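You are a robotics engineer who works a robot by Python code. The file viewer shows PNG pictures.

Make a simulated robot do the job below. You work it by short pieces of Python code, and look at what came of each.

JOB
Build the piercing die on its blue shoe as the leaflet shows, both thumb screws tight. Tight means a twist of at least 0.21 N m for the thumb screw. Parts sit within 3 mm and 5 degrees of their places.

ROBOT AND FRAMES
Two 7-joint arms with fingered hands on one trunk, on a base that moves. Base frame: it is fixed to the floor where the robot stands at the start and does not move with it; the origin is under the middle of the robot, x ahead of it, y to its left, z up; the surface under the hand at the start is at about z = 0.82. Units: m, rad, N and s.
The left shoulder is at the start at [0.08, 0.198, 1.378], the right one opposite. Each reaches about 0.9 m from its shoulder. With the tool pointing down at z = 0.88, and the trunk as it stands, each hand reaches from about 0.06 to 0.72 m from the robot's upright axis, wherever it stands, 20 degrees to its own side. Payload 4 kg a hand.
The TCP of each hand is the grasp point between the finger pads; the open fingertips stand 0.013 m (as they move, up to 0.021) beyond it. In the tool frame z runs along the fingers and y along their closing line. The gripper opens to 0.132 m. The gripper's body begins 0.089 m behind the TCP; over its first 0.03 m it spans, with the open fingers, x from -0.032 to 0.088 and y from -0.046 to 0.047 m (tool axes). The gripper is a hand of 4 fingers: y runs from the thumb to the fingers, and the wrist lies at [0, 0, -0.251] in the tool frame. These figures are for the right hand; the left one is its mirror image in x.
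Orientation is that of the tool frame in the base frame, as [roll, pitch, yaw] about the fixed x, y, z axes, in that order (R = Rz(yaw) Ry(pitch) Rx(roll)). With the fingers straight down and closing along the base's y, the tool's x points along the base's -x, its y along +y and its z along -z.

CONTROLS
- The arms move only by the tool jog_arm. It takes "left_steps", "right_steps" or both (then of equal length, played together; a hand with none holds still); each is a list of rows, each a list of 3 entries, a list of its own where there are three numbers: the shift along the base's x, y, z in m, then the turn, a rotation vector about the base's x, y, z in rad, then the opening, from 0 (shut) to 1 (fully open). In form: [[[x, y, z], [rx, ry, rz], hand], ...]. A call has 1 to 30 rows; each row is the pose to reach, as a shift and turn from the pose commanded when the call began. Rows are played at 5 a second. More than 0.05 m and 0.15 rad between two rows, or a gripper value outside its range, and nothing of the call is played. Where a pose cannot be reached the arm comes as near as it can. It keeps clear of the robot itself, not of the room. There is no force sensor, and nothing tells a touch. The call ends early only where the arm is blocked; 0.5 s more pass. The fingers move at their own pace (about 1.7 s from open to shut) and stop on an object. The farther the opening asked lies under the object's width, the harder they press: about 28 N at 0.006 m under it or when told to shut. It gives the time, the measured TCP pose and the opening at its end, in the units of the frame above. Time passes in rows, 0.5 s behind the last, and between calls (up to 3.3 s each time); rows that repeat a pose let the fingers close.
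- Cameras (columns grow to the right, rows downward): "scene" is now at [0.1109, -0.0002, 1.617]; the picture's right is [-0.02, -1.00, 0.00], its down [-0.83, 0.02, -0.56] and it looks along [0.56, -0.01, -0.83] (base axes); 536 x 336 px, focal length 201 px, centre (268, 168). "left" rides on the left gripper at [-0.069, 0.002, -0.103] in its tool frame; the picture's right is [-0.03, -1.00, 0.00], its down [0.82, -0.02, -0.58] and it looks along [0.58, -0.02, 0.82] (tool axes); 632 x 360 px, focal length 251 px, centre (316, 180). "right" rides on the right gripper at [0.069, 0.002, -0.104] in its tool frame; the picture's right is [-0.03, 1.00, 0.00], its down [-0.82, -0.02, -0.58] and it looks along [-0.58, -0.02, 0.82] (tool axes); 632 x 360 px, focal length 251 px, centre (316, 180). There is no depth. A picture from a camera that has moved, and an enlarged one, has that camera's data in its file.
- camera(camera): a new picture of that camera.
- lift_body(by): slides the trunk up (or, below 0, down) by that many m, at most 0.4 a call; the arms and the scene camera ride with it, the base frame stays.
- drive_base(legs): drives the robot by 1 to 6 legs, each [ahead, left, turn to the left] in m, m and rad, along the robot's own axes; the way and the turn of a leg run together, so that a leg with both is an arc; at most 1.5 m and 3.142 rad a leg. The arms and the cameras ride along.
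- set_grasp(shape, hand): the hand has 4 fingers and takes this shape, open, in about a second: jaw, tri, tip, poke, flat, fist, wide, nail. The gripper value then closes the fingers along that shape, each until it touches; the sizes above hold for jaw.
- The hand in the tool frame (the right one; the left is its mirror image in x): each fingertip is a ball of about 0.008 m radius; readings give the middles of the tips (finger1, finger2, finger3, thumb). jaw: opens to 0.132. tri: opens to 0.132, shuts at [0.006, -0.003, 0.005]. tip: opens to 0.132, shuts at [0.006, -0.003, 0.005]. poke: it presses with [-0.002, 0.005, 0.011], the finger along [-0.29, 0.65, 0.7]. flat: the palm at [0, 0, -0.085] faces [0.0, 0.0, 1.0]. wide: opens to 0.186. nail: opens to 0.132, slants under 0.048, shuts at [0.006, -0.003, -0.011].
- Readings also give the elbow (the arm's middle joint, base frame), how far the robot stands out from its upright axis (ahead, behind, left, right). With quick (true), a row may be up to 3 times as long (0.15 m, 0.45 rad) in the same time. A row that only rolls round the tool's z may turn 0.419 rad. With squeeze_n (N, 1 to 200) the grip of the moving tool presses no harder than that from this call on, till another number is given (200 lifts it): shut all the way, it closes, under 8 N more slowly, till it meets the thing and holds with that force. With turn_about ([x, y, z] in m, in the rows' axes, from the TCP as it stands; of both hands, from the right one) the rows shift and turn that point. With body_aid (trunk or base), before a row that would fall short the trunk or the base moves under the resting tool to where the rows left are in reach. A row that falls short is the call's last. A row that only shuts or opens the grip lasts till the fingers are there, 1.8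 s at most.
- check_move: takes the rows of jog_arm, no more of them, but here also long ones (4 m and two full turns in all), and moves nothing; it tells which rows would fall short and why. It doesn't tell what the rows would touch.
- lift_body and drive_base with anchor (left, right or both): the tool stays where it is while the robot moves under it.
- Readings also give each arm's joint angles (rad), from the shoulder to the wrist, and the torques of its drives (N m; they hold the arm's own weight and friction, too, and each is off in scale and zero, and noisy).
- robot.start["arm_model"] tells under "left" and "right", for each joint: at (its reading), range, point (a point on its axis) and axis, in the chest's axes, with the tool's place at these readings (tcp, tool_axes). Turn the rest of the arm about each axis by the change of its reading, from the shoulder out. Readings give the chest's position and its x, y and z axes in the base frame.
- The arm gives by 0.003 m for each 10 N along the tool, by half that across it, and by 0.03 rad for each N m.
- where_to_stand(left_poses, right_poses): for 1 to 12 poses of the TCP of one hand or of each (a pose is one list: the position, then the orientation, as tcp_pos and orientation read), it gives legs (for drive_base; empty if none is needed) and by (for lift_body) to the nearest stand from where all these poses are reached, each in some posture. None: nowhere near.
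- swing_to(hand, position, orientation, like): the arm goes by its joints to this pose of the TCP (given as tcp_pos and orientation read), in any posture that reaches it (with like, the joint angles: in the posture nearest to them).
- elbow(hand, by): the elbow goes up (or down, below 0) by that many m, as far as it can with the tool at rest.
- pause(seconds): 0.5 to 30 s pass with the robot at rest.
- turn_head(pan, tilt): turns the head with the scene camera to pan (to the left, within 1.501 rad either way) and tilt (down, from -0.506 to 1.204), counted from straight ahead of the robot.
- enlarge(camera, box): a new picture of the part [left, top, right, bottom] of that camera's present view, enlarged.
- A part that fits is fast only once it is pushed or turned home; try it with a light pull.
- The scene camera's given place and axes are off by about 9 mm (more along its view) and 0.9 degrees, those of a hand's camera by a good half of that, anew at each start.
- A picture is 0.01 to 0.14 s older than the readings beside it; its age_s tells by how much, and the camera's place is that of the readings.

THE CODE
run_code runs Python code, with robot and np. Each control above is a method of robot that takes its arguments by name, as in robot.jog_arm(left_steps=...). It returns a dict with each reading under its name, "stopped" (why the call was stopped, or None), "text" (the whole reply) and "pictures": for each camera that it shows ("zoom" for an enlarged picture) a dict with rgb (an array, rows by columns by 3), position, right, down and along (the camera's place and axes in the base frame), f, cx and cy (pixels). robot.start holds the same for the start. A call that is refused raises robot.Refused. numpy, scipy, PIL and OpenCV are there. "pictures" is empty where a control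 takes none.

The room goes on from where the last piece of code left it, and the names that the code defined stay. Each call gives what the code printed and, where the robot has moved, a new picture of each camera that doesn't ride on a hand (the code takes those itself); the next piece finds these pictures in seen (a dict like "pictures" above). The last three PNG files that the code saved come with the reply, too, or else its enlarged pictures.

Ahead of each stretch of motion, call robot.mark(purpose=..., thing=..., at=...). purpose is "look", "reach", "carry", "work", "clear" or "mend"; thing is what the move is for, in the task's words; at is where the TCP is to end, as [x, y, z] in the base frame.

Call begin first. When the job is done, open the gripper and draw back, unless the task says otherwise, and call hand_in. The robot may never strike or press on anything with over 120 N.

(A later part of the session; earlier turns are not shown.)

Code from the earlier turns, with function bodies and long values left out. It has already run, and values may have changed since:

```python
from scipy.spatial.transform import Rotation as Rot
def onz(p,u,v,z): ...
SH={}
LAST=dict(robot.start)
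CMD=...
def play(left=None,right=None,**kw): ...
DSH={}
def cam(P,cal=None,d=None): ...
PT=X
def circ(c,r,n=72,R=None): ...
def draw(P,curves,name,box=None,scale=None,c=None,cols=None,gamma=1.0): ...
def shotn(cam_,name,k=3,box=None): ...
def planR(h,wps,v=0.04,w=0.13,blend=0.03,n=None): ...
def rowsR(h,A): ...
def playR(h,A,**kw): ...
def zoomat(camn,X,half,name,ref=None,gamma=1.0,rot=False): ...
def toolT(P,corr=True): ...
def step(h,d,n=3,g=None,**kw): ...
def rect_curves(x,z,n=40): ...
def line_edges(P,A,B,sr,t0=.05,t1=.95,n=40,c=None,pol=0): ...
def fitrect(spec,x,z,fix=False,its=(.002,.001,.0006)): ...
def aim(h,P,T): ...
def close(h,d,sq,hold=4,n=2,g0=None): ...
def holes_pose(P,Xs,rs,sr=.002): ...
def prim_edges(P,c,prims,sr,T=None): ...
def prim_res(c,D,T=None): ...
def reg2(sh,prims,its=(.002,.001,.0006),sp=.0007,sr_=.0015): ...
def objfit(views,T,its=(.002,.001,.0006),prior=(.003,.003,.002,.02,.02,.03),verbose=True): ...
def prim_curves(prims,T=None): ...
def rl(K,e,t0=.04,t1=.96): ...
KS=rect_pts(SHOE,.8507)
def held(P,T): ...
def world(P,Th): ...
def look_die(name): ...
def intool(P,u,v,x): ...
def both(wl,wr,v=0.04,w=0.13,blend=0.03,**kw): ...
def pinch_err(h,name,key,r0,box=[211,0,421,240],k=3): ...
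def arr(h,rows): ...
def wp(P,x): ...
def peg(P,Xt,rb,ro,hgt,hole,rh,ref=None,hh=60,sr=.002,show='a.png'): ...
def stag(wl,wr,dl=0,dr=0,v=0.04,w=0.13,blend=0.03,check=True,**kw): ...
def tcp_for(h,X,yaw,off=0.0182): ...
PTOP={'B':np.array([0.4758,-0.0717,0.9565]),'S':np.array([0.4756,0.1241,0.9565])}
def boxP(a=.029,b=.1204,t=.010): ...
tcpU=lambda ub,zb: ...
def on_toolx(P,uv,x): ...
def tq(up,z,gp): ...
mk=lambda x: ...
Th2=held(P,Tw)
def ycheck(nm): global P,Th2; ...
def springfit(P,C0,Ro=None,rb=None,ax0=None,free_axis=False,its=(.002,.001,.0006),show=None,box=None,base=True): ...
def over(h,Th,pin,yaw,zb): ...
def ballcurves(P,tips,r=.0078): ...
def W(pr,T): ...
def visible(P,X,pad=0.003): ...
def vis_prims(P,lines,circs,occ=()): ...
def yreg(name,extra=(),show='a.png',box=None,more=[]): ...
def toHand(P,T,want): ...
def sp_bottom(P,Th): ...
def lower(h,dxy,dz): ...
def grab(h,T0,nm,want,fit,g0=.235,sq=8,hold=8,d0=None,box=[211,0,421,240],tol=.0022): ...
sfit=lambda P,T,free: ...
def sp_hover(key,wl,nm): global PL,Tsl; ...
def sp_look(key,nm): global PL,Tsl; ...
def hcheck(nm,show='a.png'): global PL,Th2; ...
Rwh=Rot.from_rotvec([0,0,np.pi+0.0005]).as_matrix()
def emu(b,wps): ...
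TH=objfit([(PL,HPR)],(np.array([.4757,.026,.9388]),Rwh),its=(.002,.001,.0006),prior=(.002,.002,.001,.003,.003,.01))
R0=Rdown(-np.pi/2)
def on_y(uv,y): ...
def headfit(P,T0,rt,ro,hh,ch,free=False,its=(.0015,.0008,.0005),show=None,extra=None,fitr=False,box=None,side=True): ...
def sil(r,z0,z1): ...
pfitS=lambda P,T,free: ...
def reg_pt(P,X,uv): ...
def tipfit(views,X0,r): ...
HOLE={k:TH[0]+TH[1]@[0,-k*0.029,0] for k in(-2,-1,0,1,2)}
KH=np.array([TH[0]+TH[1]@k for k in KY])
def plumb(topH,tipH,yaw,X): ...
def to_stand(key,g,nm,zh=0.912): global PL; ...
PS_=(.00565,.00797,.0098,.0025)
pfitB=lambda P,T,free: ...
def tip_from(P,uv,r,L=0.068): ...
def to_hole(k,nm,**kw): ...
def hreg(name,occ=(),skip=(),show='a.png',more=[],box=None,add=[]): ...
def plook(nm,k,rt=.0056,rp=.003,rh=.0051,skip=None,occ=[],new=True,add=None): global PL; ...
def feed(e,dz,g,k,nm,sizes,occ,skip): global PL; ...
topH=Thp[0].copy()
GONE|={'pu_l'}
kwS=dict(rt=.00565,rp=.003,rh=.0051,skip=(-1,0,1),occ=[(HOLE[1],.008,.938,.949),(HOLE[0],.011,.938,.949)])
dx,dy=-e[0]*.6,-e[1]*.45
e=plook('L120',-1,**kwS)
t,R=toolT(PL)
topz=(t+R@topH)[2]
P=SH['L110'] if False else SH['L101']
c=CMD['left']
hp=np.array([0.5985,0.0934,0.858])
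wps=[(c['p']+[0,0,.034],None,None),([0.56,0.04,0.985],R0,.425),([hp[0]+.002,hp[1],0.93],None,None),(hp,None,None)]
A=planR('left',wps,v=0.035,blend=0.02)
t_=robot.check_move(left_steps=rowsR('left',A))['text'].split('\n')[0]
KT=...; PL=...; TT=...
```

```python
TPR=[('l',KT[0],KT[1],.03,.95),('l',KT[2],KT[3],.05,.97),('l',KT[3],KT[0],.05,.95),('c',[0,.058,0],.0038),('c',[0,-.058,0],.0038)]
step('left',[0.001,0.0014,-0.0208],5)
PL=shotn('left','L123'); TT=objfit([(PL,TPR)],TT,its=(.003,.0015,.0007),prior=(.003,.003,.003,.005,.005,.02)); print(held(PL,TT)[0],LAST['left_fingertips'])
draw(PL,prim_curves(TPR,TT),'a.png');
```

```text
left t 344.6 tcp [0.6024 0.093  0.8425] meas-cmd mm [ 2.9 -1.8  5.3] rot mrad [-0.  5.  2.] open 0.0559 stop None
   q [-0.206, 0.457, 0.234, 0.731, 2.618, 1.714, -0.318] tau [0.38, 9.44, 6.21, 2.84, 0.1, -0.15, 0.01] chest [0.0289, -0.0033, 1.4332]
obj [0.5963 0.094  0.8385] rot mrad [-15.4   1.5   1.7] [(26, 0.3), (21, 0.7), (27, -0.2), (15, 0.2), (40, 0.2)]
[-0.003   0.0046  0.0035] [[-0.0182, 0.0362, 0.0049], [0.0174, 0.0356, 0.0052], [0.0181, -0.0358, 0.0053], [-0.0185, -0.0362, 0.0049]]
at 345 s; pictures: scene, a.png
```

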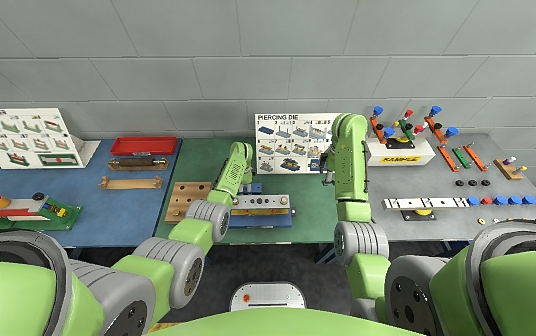

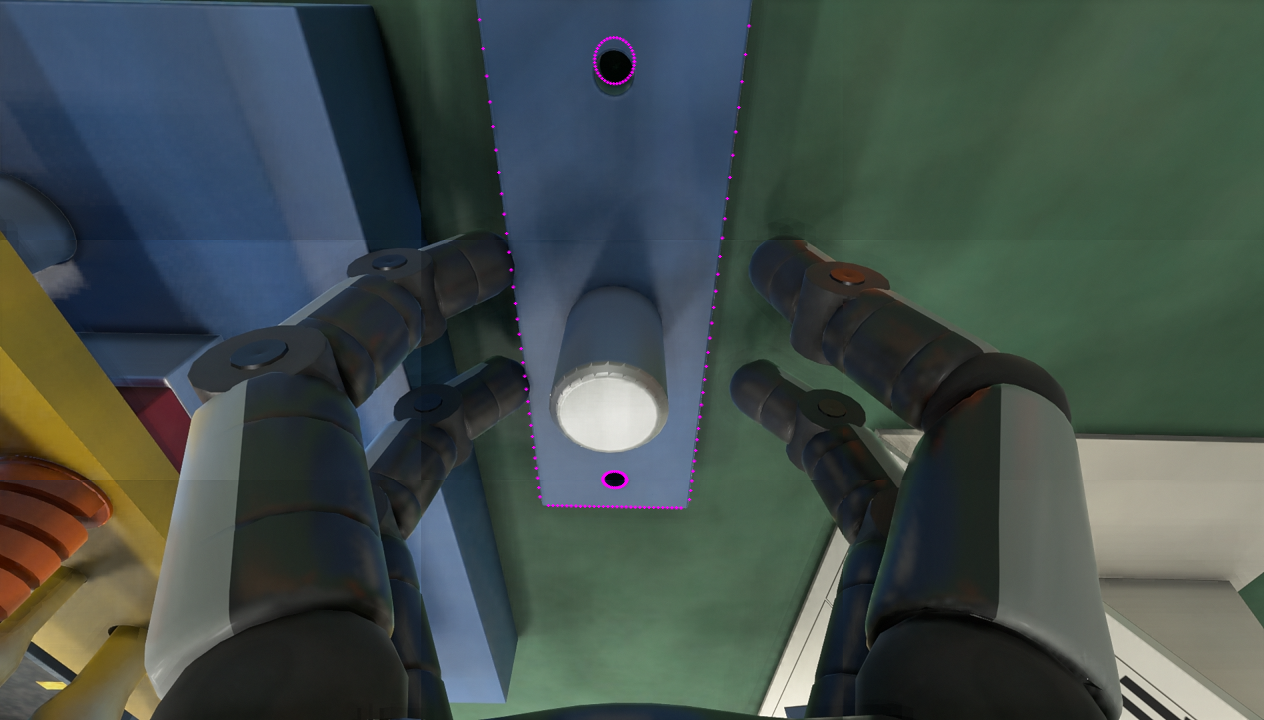

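```python
play(left=arr('left',[([.002,0,.002],None),([.005,.0005,.002],None),([.0075,.001,.001],None),([.0085,.001,0],None)]))
PL=shotn('left','L124'); c=cam(PL); 
TT=objfit([(PL,TPR[:3]+[TPR[4]])],(TT[0]+[.004,-.001,0],np.eye(3)),its=(.004,.002,.0007),prior=(.003,.003,.003,.002,.002,.02))
TT=objfit([(PL,TPR)],TT,its=(.0015,.0007),prior=(.003,.003,.003,.005,.005,.02)); print(held(PL,TT)[0],LAST['left_fingertips'])
draw(PL,prim_curves(TPR,TT),'a.png');
```

```text
left t 345.9 tcp [0.6056 0.095  0.8376] meas-cmd mm [-2.4 -0.8  0.4] rot mrad [-0.  5.  2.] open 0.0565 stop None
   q [-0.199, 0.494, 0.201, 0.695, 2.635, 1.67, -0.302] tau [0.74, 16.86, 11.39, 6.8, -0.11, -0.84, 0.07] chest [0.029, -0.0031, 1.4329]
obj [0.5997 0.0949 0.8387] rot mrad [-5.9 -0.5 -9.8] [(29, 0.0), (26, 0.2), (28, -0.6), (38, -0.2)]
obj [0.5997 0.0938 0.8385] rot mrad [ 1.7 -2.1 -9.6] [(29, -0.4), (29, -0.1), (28, -0.5), (33, -0.6), (33, -0.5)]
[ 0.0012  0.0054 -0.0023] [[-0.0177, 0.0364, 0.0041], [0.018, 0.0372, 0.005], [0.0181, -0.0358, 0.0053], [-0.018, -0.0358, 0.0057]]
at 346 s; pictures: scene, a.png
```

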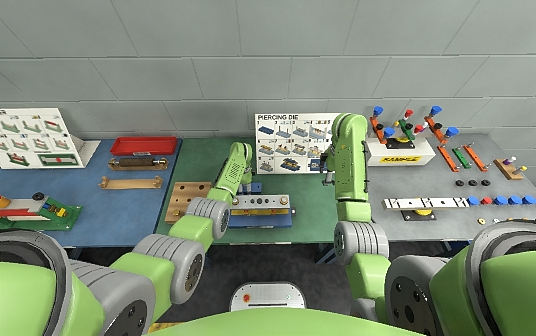

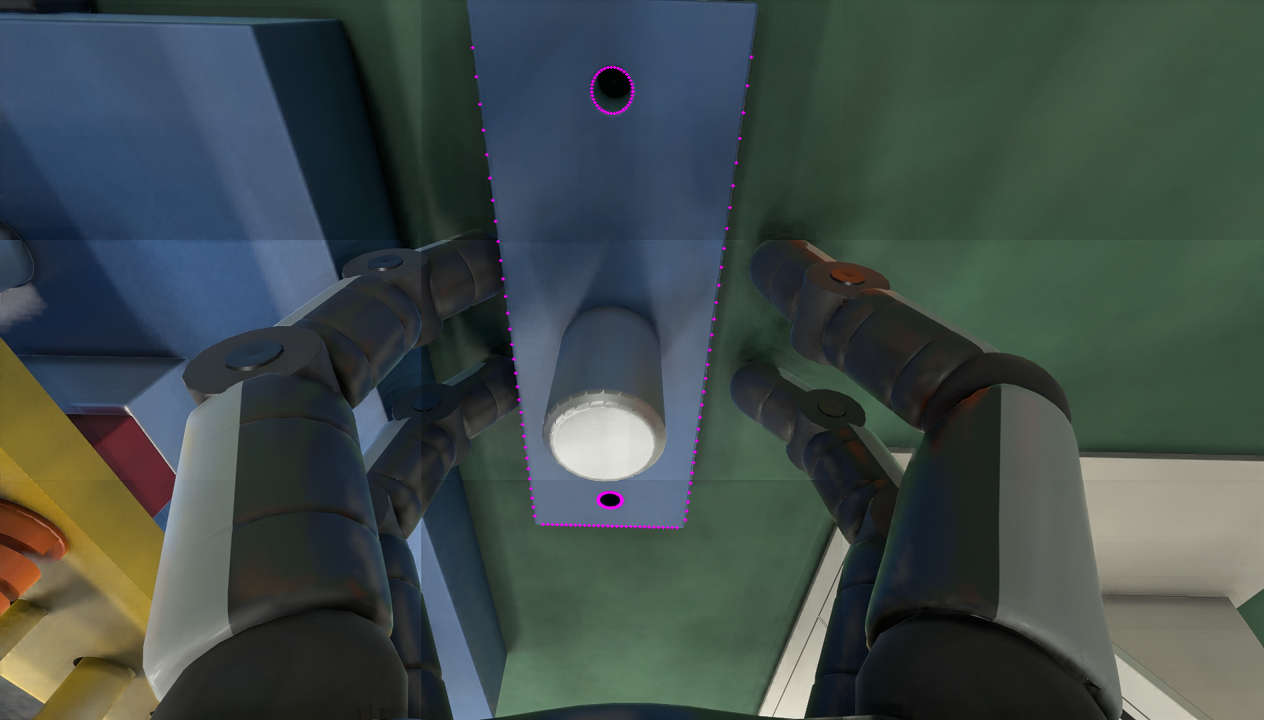

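```python
play(left=arr('left',[([-.001,0,0],0)]*6),squeeze_n=200); print(LAST['left_fingertips'])
PL=shotn('left','L125'); TT=objfit([(PL,TPR)],TT,its=(.004,.0015,.0007),prior=(.004,.003,.003,.01,.01,.02)); Tht=held(PL,TT); print(Tht[0])
tp=np.array(LAST['left_fingertips'])
def tcheck(nm,show='a.png'):
    global PL,Th2
    PL=shotn('left',nm); Tw=objfit([(PL,TPR)],world(PL,Tht),its=(.002,.001,.0006),prior=(.003,.003,.003,.03,.03,.03)); Th2=held(PL,Tw); print('in hand',np.round(Th2[0]*1e3,1),np.round(Rot.from_matrix(Th2[1]@Tht[1].T).as_rotvec()*1e3,1),LAST['left_fingertips'])
    if show: draw(PL,prim_curves(TPR,Tw),show)
    return Tw
if Tht[0][2]<0 and tp[0,1]-tp[3,1]<.0615 and tp[1,1]-tp[2,1]<.0615:
    robot.mark(purpose='carry',thing='top plate',at=[0.476,0.026,0.955]); GONE|={'tl','tr','shank'}
    step('left',[0.002,0,0.03],5); Tw=tcheck('L126')
else: draw(PL,prim_curves(TPR,TT),'a.png')
```

```text
left t 347.8 tcp [0.6071 0.0959 0.8366] meas-cmd mm [ 0.1  0.1 -0.6] rot mrad [2. 3. 1.] open 0.0402 stop None
   q [-0.201, 0.494, 0.201, 0.698, 2.637, 1.665, -0.302] tau [0.15, 15.69, 10.21, 5.21, 0.13, 0.38, 0.09] chest [0.0307, -0.003, 1.4339]
[[-0.0177, 0.0364, 0.0041], [0.018, 0.0372, 0.005], [0.0182, -0.0218, 0.0052], [-0.0176, -0.0223, 0.0043]]
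obj [0.6003 0.0939 0.8397] rot mrad [ 2.4 -4.1 -9.2] [(26, -0.5), (28, -0.0), (27, -0.6), (32, -0.6), (33, -0.2)]
[ 0.0009  0.0074 -0.0026]
left t 349.5 tcp [0.6092 0.0938 0.8672] meas-cmd mm [ 0.2 -2.   0. ] rot mrad [ 1. -1.  1.] open 0.0402 stop None
   q [-0.202, 0.421, 0.302, 0.778, 2.573, 1.808, -0.363] tau [0.12, 20.71, 14.86, 8.29, -0.06, 0.12, -0.01] chest [0.0311, -0.0026, 1.4317]
obj [0.6009 0.0919 0.869 ] rot mrad [ 2.7 -4.9 -6.5] [(27, 1.3), (25, 0.2), (21, -0.9), (27, -0.5), (35, -0.0)]
in hand [ 1.   7.5 -1.8] [-0.8 -0.4 -0.3] [[-0.0177, 0.0364, 0.0041], [0.018, 0.0372, 0.005], [0.0182, -0.0218, 0.0052], [-0.0176, -0.0223, 0.0043]]
at 349 s; pictures: scene, a.png
```

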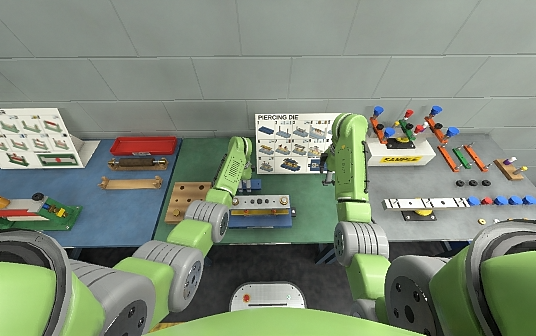

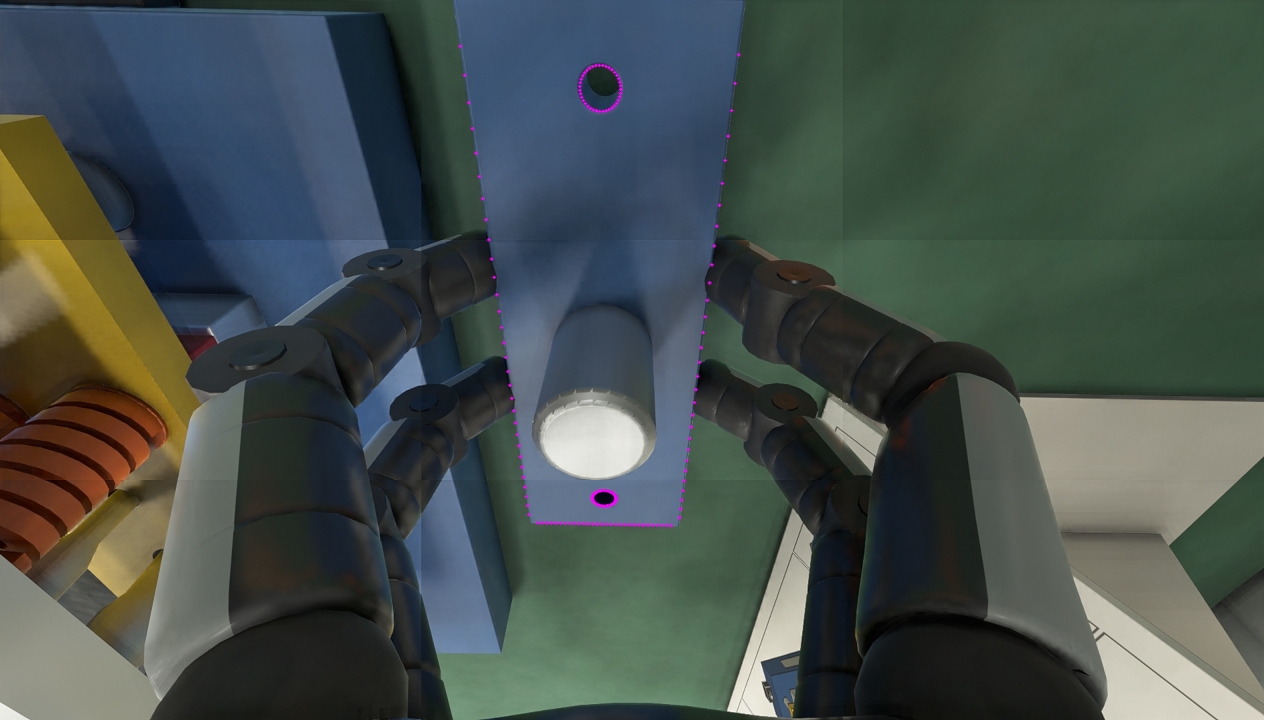

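```python
Tht=Th2
Rwt=Rot.from_rotvec([0,0,Rot.from_matrix(TH[1]@Rwh.T).as_rotvec()[2]+0.0005]).as_matrix(); print(Rot.from_matrix(Rwt).as_rotvec())
Rt=Rwt@Tht[1].T; ctr=np.array([HOLE[0][0],HOLE[0][1],0.949+0.018+0.005]); pt=ctr-Rt@Tht[0]; print(pt,Rot.from_matrix(Rt@R0.T).as_rotvec())
c=CMD['left']
wps=[([0.605,0.075,0.93],None,None),([0.57,0.035,0.985],Rt,None),([pt[0]+.006,pt[1]+.001,0.984],None,None),(pt+[.001,.001,0],None,None)]
A=planR('left',wps,v=0.022,blend=0.02); t_=robot.check_move(left_steps=rowsR('left',A))['text'].split('\n')[0]; print(len(A),t_)
if 'short' not in t_:
    playR('left',A); Tw=tcheck('L127',None)
    draw(PL,prim_curves(TPR,Tw)+prim_curves([rl(KH,e) for e in range(4)]+[rl(KS,0),rl(KS,2)]),'a.png')
    PR=zoomat('right',HOLE[-2]+[0,0,.02],26,'c.png'); PR['name']='R127'; SH['R127']=PR
    S=zoomat('scene',np.array([0.4756,-0.01,0.95]),22,'b.png'); S['name']='S127'; SH['S127']=S
```

```text
[0.     0.     0.0024]
[0.4834 0.027  0.9702] [-0.0008  0.0038  0.0119]
13 every row is in reach
left t 352.5 tcp [0.4863 0.0274 0.97  ] meas-cmd mm [ 1.9 -0.6 -0.2] rot mrad [ 1. -1. -1.] open 0.0402 stop None
   q [-0.419, -0.14, 0.84, 1.189, 2.213, 2.423, -0.499] tau [0.35, 14.04, 15.04, 8.55, -0.05, 0.1, -0.01] chest [0.0305, -0.0022, 1.4319]
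obj [0.4796 0.0267 0.971 ] rot mrad [ 2.4 -4.   5.7] [(24, -0.2), (26, 0.0), (25, -0.6), (34, -1.0), (33, -0.2)]
in hand [ 0.9  7.4 -1.4] [ 3.4 -1.9 -3.6] [[-0.0177, 0.0364, 0.0041], [0.018, 0.0372, 0.005], [0.0182, -0.0218, 0.0052], [-0.0176, -0.0223, 0.0043]]
at 352 s; pictures: scene, a.png, c.png, b.png
```

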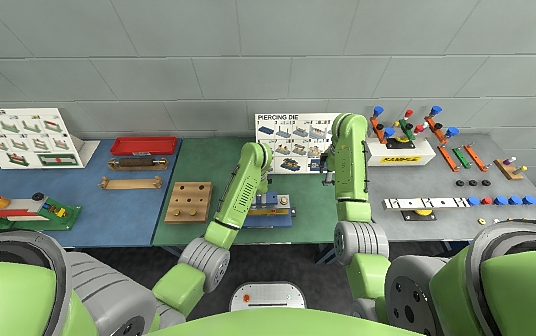

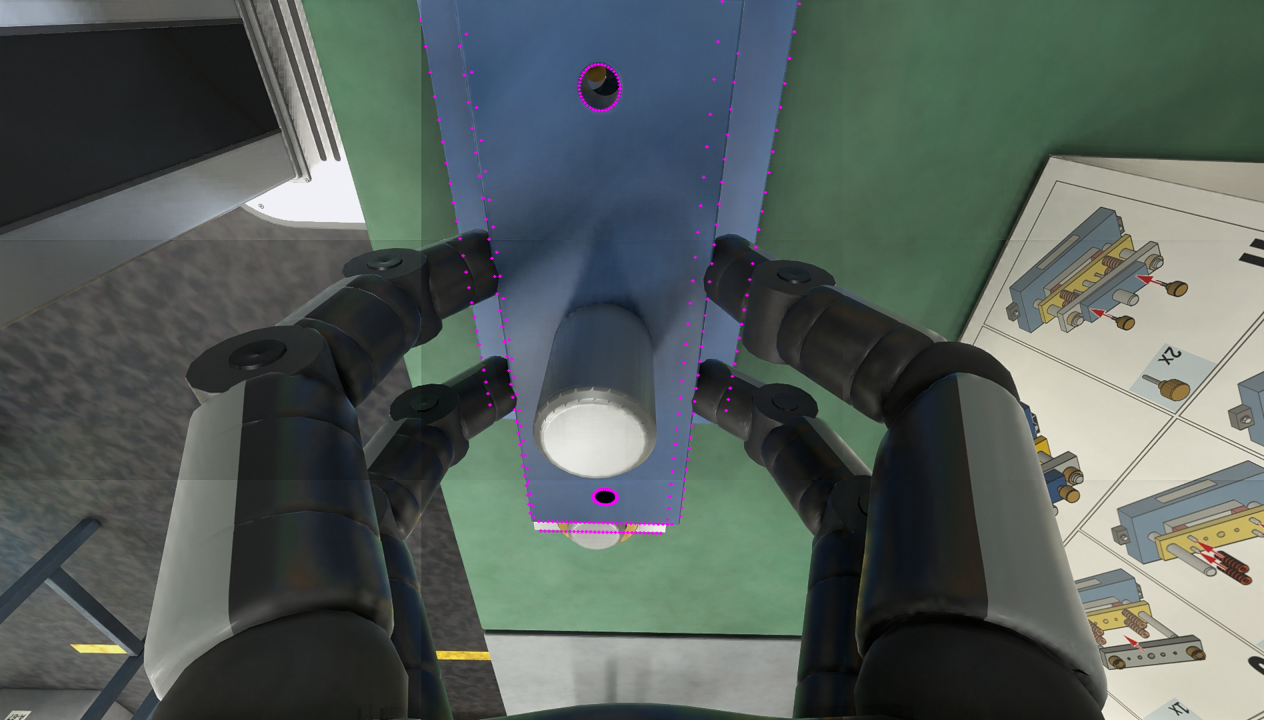

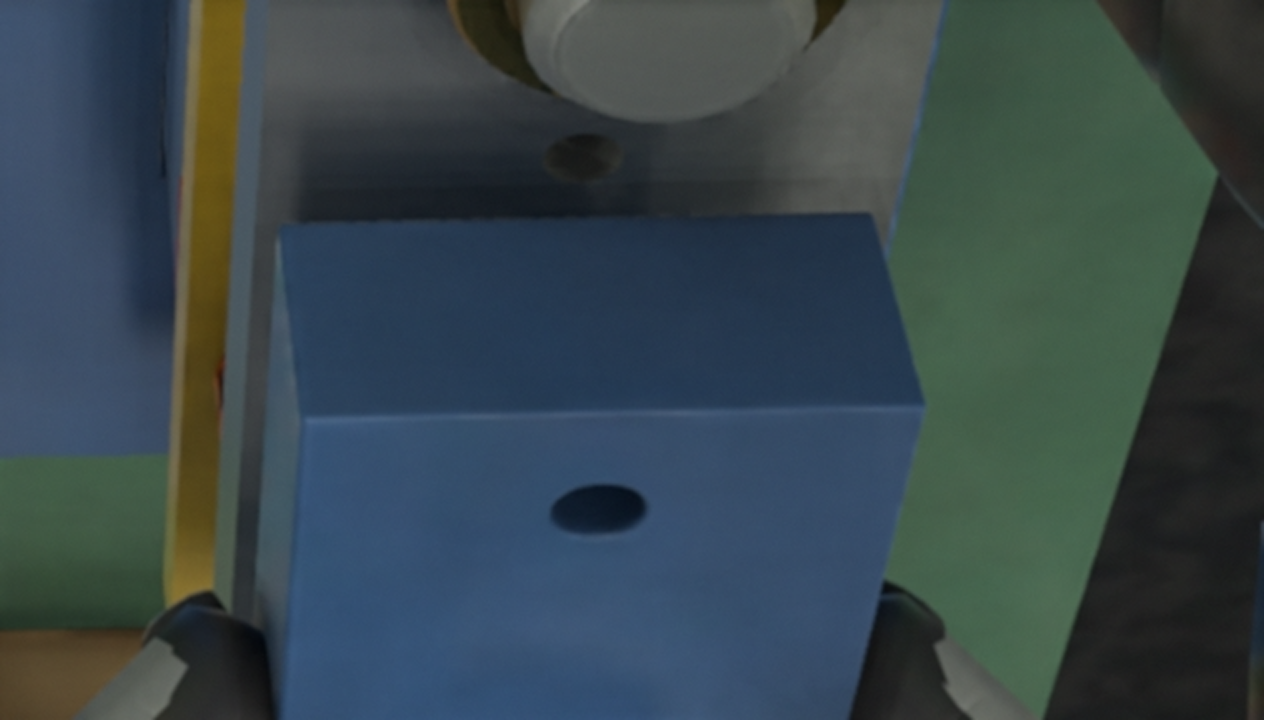

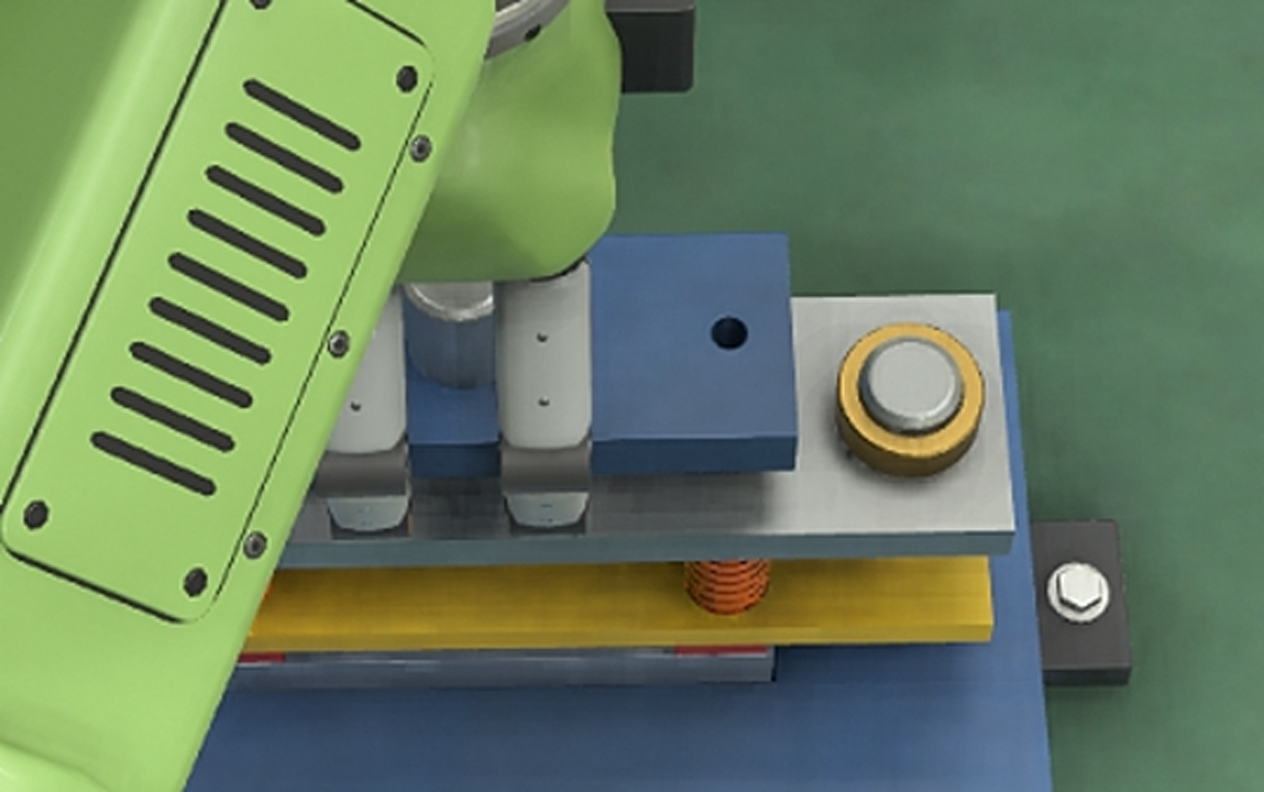

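```python
Tht=Th2
def treg(nL,nR,nS,T0):
    reg2(nL,[rl(KS,2,.28,.5),rl(KS,0,.5,.72),rl(KH,1,.02,.2),rl(KH,1,.8,.98)],(.002,.001,.0007),sp=.0012,sr_=.002)
    reg2(nR,[('c',HOLE[-2],.0035),rl(KH,0,.68,.8),rl(KH,2,.22,.32),('c',PTOP['B'],.0094,(20,160))],(.003,.0012,.0007),sp=.0012,sr_=.003)
    reg2(nS,[rl(KH,0,.6,.97),rl(KH,1,.05,.95),rl(KH,2,.03,.17),('c',PTOP['B'],.0094)],(.003,.0015,.001),sp=.002,sr_=.002)
    pR=[('l',KT[3],KT[0],.05,.95),('l',KT[3]-[0,0,.018],KT[0]-[0,0,.018],.05,.95),('l',KT[2],KT[3],.7,.98),('c',[0,-.058,0],.0038)]
    pS=[('l',KT[3],KT[0],.05,.95),('l',KT[0],KT[1],.02,.25),('l',KT[2],KT[3],.75,.98),('c',[0,-.058,0],.0038)]
    T=objfit([(SH[nL],TPR),(SH[nR],pR),(SH[nS],pS)],T0,its=(.002,.001,.0007),prior=(.003,.003,.003,.01,.01,.02))
    for k in(-2,2): print('hole',k,np.round((T[0]+T[1]@[0,k*.029,-.018]-HOLE[k])*1e3,1))
    draw(SH[nR],prim_curves(pR,T)+prim_curves([('c',HOLE[-2],.0035),rl(KH,0),rl(KH,2),('c',PTOP['B'],.0094)]),'c.png',gamma=.7)
    draw(SH[nS],prim_curves(pS,T)+prim_curves([rl(KH,0),rl(KH,1),rl(KH,2),('c',PTOP['B'],.0094)]),'b.png')
    return T
reg2('L127',[rl(KS,2,.28,.5),rl(KS,0,.5,.72),rl(KH,1,.02,.2),rl(KH,1,.8,.98)],(.002,.001,.0007),sp=.0012,sr_=.002); print(world(PL,Tht)[0]-HOLE[0])
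Tw=treg('L127','R127','S127',world(PL,Tht))
```

```text
reg2 L127 [ 0.5  0.2 -0.7  0.1 -0.1 -0.9] 0 [(29, 0.0), (30, 0.0), (28, 0.1), (30, -0.0)]
[0.0041 0.001  0.0329]
reg2 L127 [ 0.5  0.2 -0.7  0.1 -0.1 -0.9] 0 [(29, 0.0), (29, 0.0), (29, 0.1), (30, -0.0)]
reg2 R127 [ 3.5  1.9 15.2 -9.5  2.8  0.7] 0 [(19, 0.0), (24, 0.0), (29, -0.1), (34, -0.2)]
reg2 S127 [-1.1 -1.4 -0.7 -1.7  1.3 -1.2] 0 [(26, -0.1), (24, 0.3), (27, -0.2), (31, 0.2)]
obj [0.4801 0.0263 0.9704] rot mrad [-5.6 -8.   6.4] [(25, -0.9), (20, -1.5), (26, -1.2), (25, -0.3), (32, 0.1), (9, -3.3), (20, 0.4), (11, 1.5), (11, -0.7), (26, -0.5), (21, 0.5), (25, 0.3), (35, 0.1)]
hole -2 [ 4.6  0.2 14. ]
hole 2 [ 4.1  0.2 13.3]
at 352 s; pictures: c.png, b.png
```

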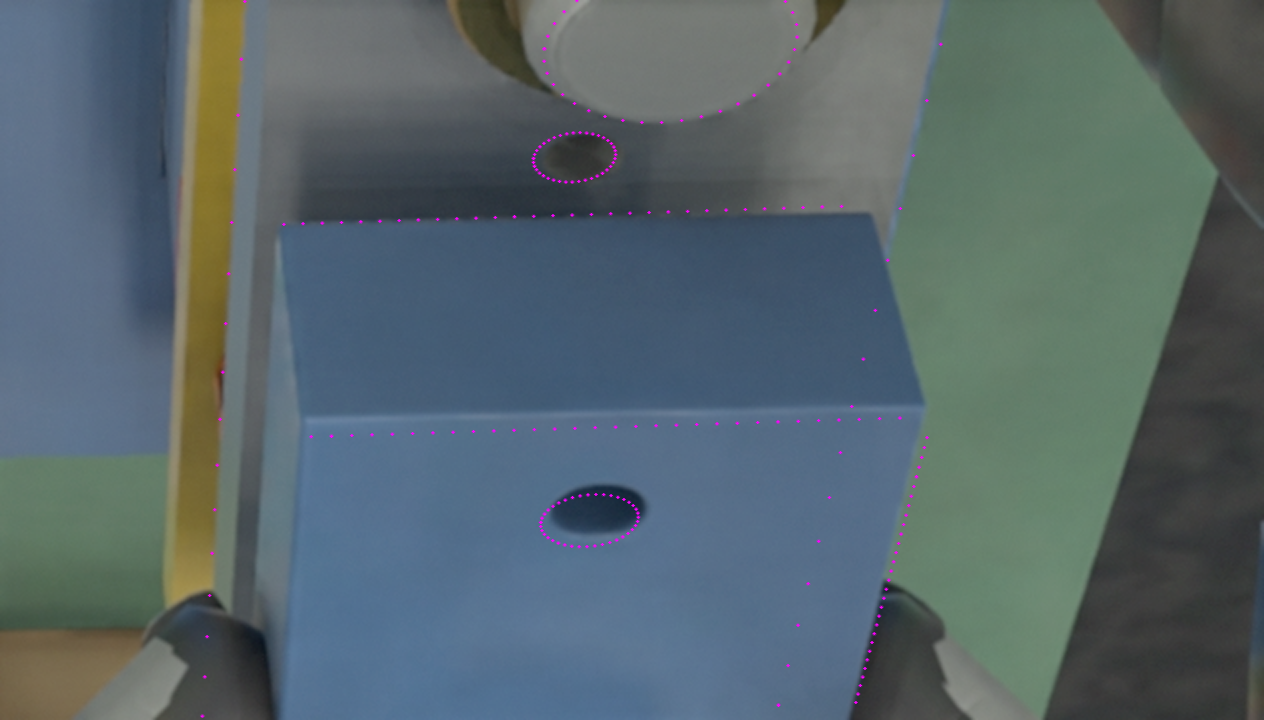

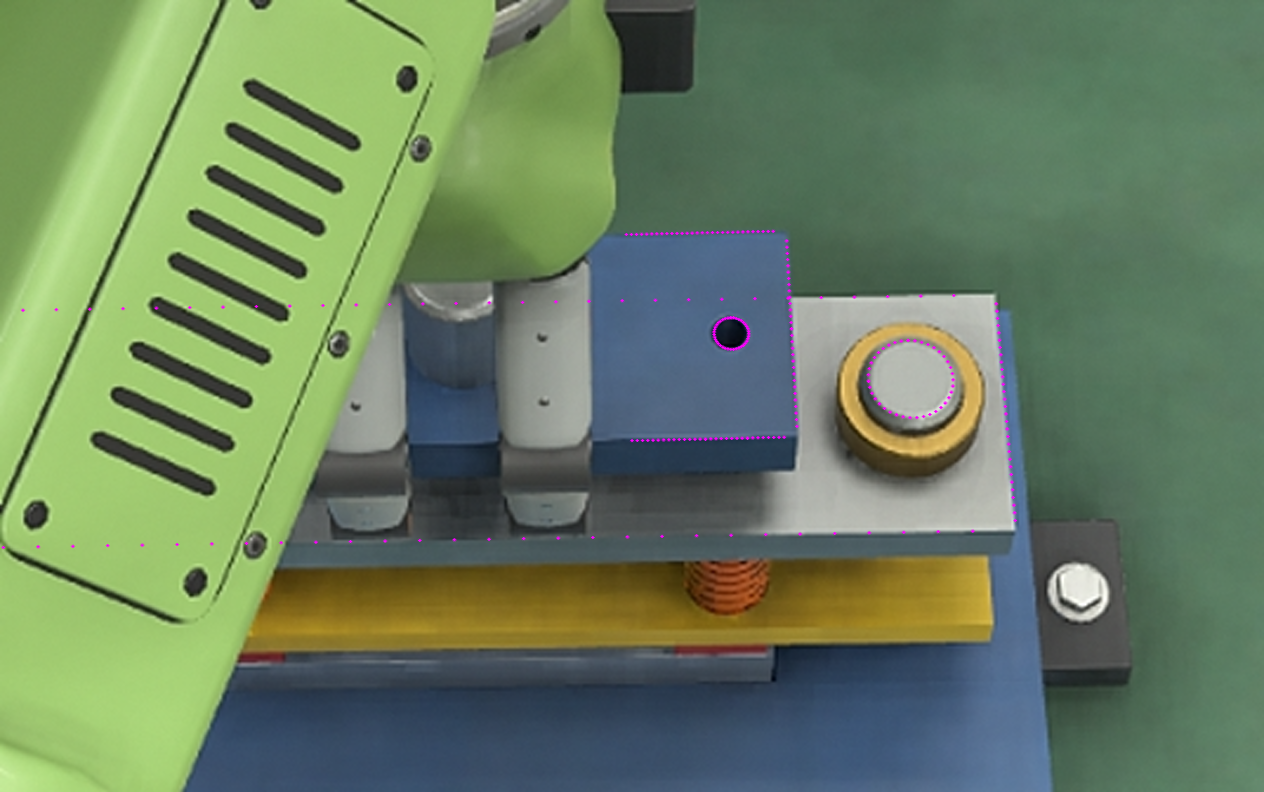

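```python
def treg(nL,nR,nS,T0,hole=True):
    reg2(nL,[rl(KS,2,.28,.5),rl(KS,0,.5,.72),rl(KH,1,.02,.2),rl(KH,1,.8,.98)],(.002,.001,.0007),sp=.0012,sr_=.002)
    DSH.pop(nR,None)
    reg2(nR,[('c',PTOP['B']-[0,0,.003],.0114,(30,150)),rl(KH,1,.05,.95),('c',PTOP['B']-[0,0,.0177],.0155,(220,320))]+([('c',HOLE[-2],.0035)] if hole else []),(.003,.0012,.0007),sp=.0007,sr_=.003)
    reg2(nS,[rl(KH,0,.6,.97),rl(KH,1,.05,.95),rl(KH,2,.03,.17),('c',PTOP['B'],.0094)],(.003,.0015,.001),sp=.002,sr_=.002)
    pR=[('l',KT[3],KT[0],.05,.95),('l',KT[2],KT[3],.7,.98),('c',[0,-.058,0],.0038)]
    pS=[('l',KT[3],KT[0],.05,.95),('l',KT[0],KT[1],.02,.25),('l',KT[2],KT[3],.75,.98),('c',[0,-.058,0],.0038)]
    T=objfit([(SH[nL],TPR),(SH[nS],pS)],T0,its=(.002,.001,.0007),prior=(.003,.003,.003,.005,.005,.02))
    for k in(-2,2): print('hole',k,np.round((T[0]+T[1]@[0,k*.029,-.017]-HOLE[k])*1e3,1))
    draw(SH[nR],prim_curves(pR,T)+prim_curves([('c',HOLE[-2],.0035),rl(KH,0),rl(KH,1),rl(KH,2),('c',PTOP['B']-[0,0,.003],.0114)]),'c.png',gamma=.7)
    draw(SH[nS],prim_curves(pS,T)+prim_curves([rl(KH,0),rl(KH,1),rl(KH,2),('c',PTOP['B'],.0094)]),'b.png')
    return T
Tw=treg('L127','R127','S127',world(PL,Tht))
e=Tw[0]-HOLE[0]; c=CMD['left']; Rn=Rot.from_rotvec([0,0.003,-0.003]).as_matrix()@c['R']
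playR('left',[(c['p']+np.array([-e[0]*.8*u,-e[1]*.6*u,-.0025*u]),Rn,0.0) for u in(.35,.8,1)])
def tviews(n):
    global PR,S
    Tw=tcheck('L%d'%n,None)
    PR=zoomat('right',HOLE[-2]+[0,-.012,.008],30,None); PR['name']='R%d'%n; SH[PR['name']]=PR
    S=zoomat('scene',np.array([0.4756,-0.01,0.95]),22,None); S['name']='S%d'%n; SH[S['name']]=S
    return Tw
Tw=tviews(128); Tw=treg('L128','R128','S128',Tw)
```

```text
reg2 L127 [ 0.5  0.2 -0.7  0.1 -0.1 -0.9] 0 [(29, 0.0), (29, 0.0), (29, 0.1), (30, -0.0)]
reg2 R127 [ -0.8 -13.    0.2 -37.9  -2.7 -10.1] 0 [(33, -0.1), (27, -0.2)]
reg2 S127 [-1.  -1.2 -0.4 -1.5  1.2 -1.2] 0 [(26, -0.1), (23, 0.3), (27, -0.1), (27, 0.2)]
obj [0.4801 0.0269 0.9713] rot mrad [-0.6 -2.8  5.4] [(29, -0.5), (28, 0.1), (26, -0.6), (33, -1.4), (32, -0.2), (15, -1.6), (7, 0.7), (29, -0.2), (32, -0.0)]
hole -2 [ 4.3  0.9 15.7]
hole 2 [ 4.   0.9 15.5]
left t 353.3 tcp [0.4821 0.0289 0.9682] meas-cmd mm [1.  1.4 0.5] rot mrad [ 2. -4.  2.] open 0.0402 stop None
   q [-0.424, -0.157, 0.84, 1.206, 2.215, 2.421, -0.492] tau [0.56, 13.84, 14.72, 9.02, 0.1, -0.04, 0.06] chest [0.0301, -0.0023, 1.4319]
obj [0.4732 0.0268 0.9687] rot mrad [ 2.8 -1.1  5. ] [(26, 0.0), (23, 0.0), (25, -0.4), (31, -1.1), (33, -0.3)]
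in hand [ 0.9  7.4 -1.2] [-2.6  2.3  0.7] [[-0.0177, 0.0364, 0.0041], [0.018, 0.0372, 0.005], [0.0182, -0.0218, 0.0052], [-0.0176, -0.0223, 0.0043]]
reg2 L128 [ 1.5  0.2 -0.2 -0.2 -0.4 -0.7] 0 [(30, 0.0), (28, -0.0), (29, 0.1), (30, -0.0)]
reg2 R128 [  3.1   0.7  15.7 -12.8   0.5  -6.9] 0 [(26, -0.6), (21, -0.4), (19, 0.0)]
reg2 S128 [-1.  -1.6  0.2 -2.   1.4 -0.7] 0 [(27, -0.0), (21, 0.4), (30, -0.3), (33, 0.3)]
obj [0.4747 0.0266 0.9686] rot mrad [-0.5 -0.7  3.9] [(28, -0.2), (28, 0.0), (24, -0.6), (33, -0.7), (36, -0.0), (17, -0.9), (30, 0.4), (29, -0.2), (38, -0.0)]
hole -2 [-1.2  0.6 12.9]
hole 2 [-1.4  0.6 12.8]
at 353 s; pictures: scene, c.png, b.png
```

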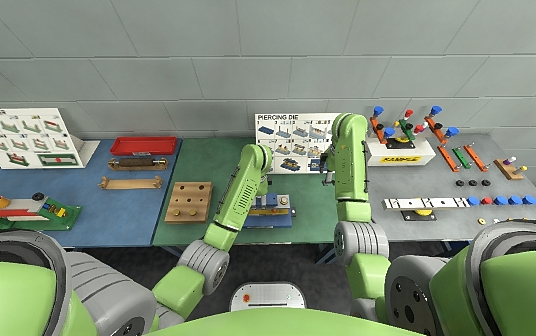

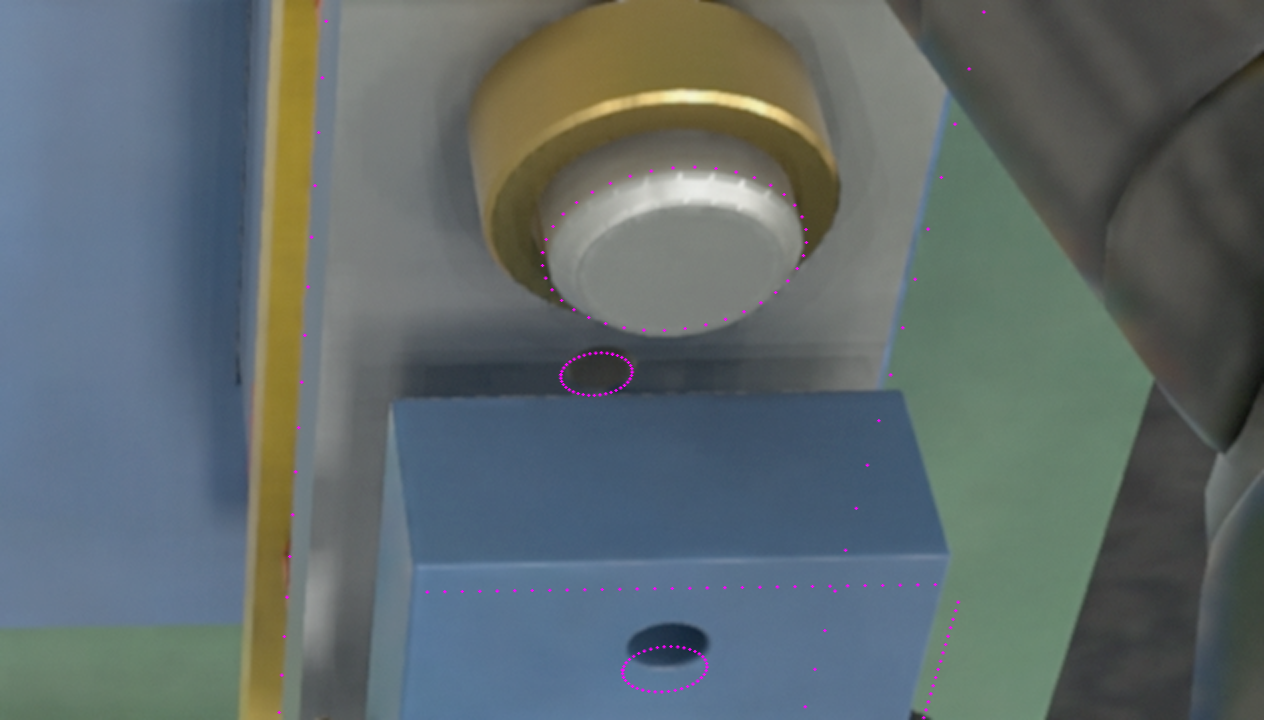

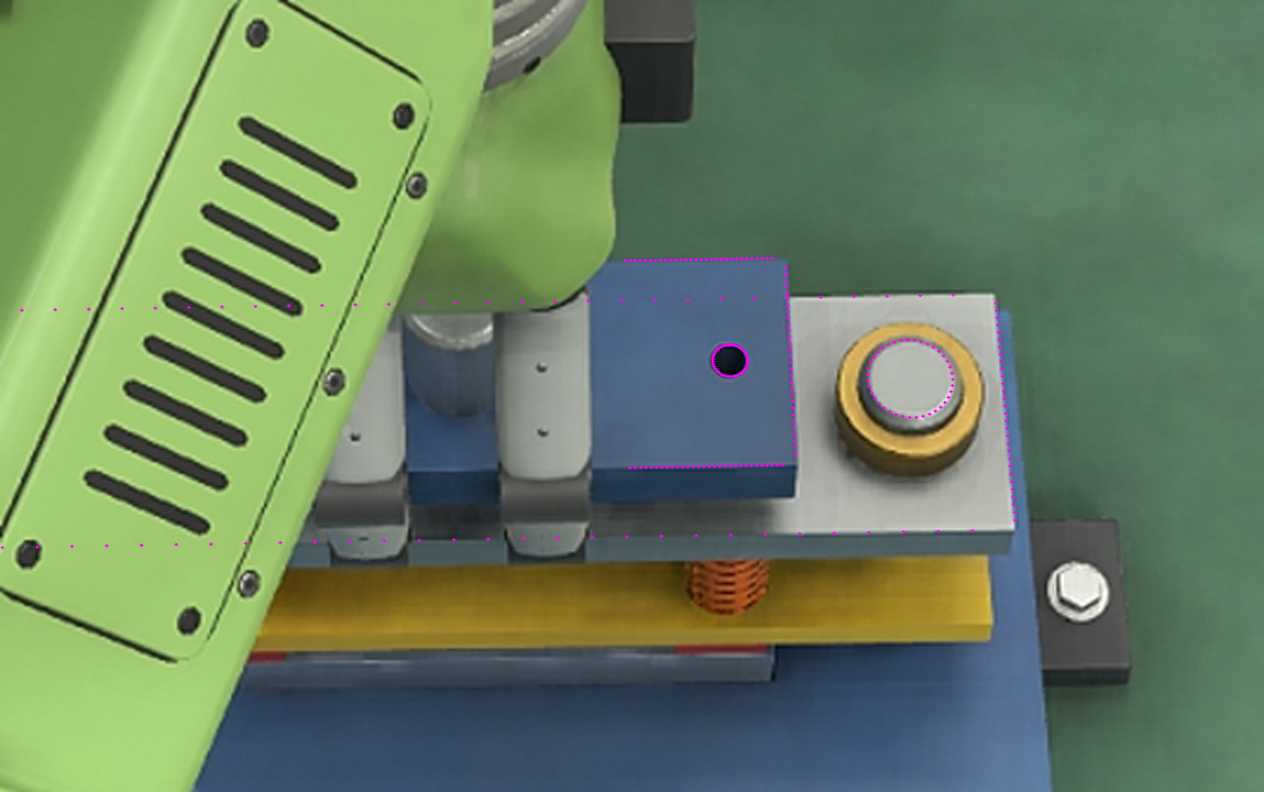

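```python
Tht=Th2
def treg(nL,nS,T0):
    reg2(nL,[rl(KS,2,.28,.5),rl(KS,0,.5,.72),rl(KH,1,.02,.2),rl(KH,1,.8,.98)],(.002,.001,.0007),sp=.0012,sr_=.002)
    reg2(nS,[rl(KH,0,.6,.97),rl(KH,1,.05,.95),rl(KH,2,.03,.17),('c',PTOP['B'],.0094)],(.003,.0015,.001),sp=.002,sr_=.002)
    pS=[('l',KT[3],KT[0],.05,.95),('l',KT[0],KT[1],.02,.25),('l',KT[2],KT[3],.75,.98),('c',[0,-.058,0],.0038)]
    T=objfit([(SH[nL],TPR),(SH[nS],pS)],T0,its=(.002,.001,.0007),prior=(.003,.003,.003,.005,.005,.02))
    for k in(-2,2): print('hole',k,np.round((T[0]+T[1]@[0,k*.029,-.018]-HOLE[k])*1e3,1))
    draw(SH[nS],prim_curves(pS,T)+prim_curves([rl(KH,0),rl(KH,1),rl(KH,2),('c',PTOP['B'],.0094)]),'b.png'); draw(SH[nL],[circ(HOLE[2],.0035,24)],'a.png',box=[760,20,1060,260],gamma=.7); draw(PR,[],'c.png',gamma=.7)
    return T
play(left=arr('left',[([.0005,-.0002,-.0015],None),([.0008,-.0003,-.0035],None),([.0008,-.0003,-.0055],None),([.0008,-.0003,-.007],None)]))
Tw=tviews(129); Tw=treg('L129','S129',Tw)
```

```text
left t 354.9 tcp [0.4812 0.0263 0.9613] meas-cmd mm [-0.7 -0.9  0.6] rot mrad [ 4. -7.  1.] open 0.0402 stop None
   q [-0.426, -0.152, 0.817, 1.211, 2.232, 2.393, -0.471] tau [-0.89, 11.86, 13.33, 8.15, 0.47, 0.64, 0.08] chest [0.0306, -0.0023, 1.432]
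obj [0.4753 0.0264 0.9621] rot mrad [ 3.6 -5.5  2.6] [(23, 0.0), (25, 0.0), (23, -0.4), (29, -0.9), (35, -0.1)]
in hand [ 0.9  7.2 -1.3] [ 0.9 -0.2  0.4] [[-0.0177, 0.0364, 0.0041], [0.018, 0.0372, 0.005], [0.0182, -0.0218, 0.0052], [-0.0183, -0.023, 0.0051]]
reg2 L129 [-0.2  0.8 -0.3 -0.9 -0.5 -2.3] 0 [(30, -0.0), (28, 0.0), (30, 0.1), (28, -0.0)]
reg2 S129 [-0.9 -1.1  0.3 -1.3  1.4 -0.1] 0 [(26, -0.1), (27, 0.3), (27, -0.3), (28, 0.5)]
obj [0.475  0.0257 0.9627] rot mrad [ 0.3 -3.4  3.8] [(22, -0.4), (25, 0.1), (27, -0.5), (36, -1.0), (36, -0.2), (20, -1.0), (23, 0.3), (28, -0.1), (39, -0.1)]
hole -2 [-0.8 -0.3  6. ]
hole 2 [-0.9 -0.3  5.9]
at 355 s; pictures: scene, b.png, a.png, c.png
```

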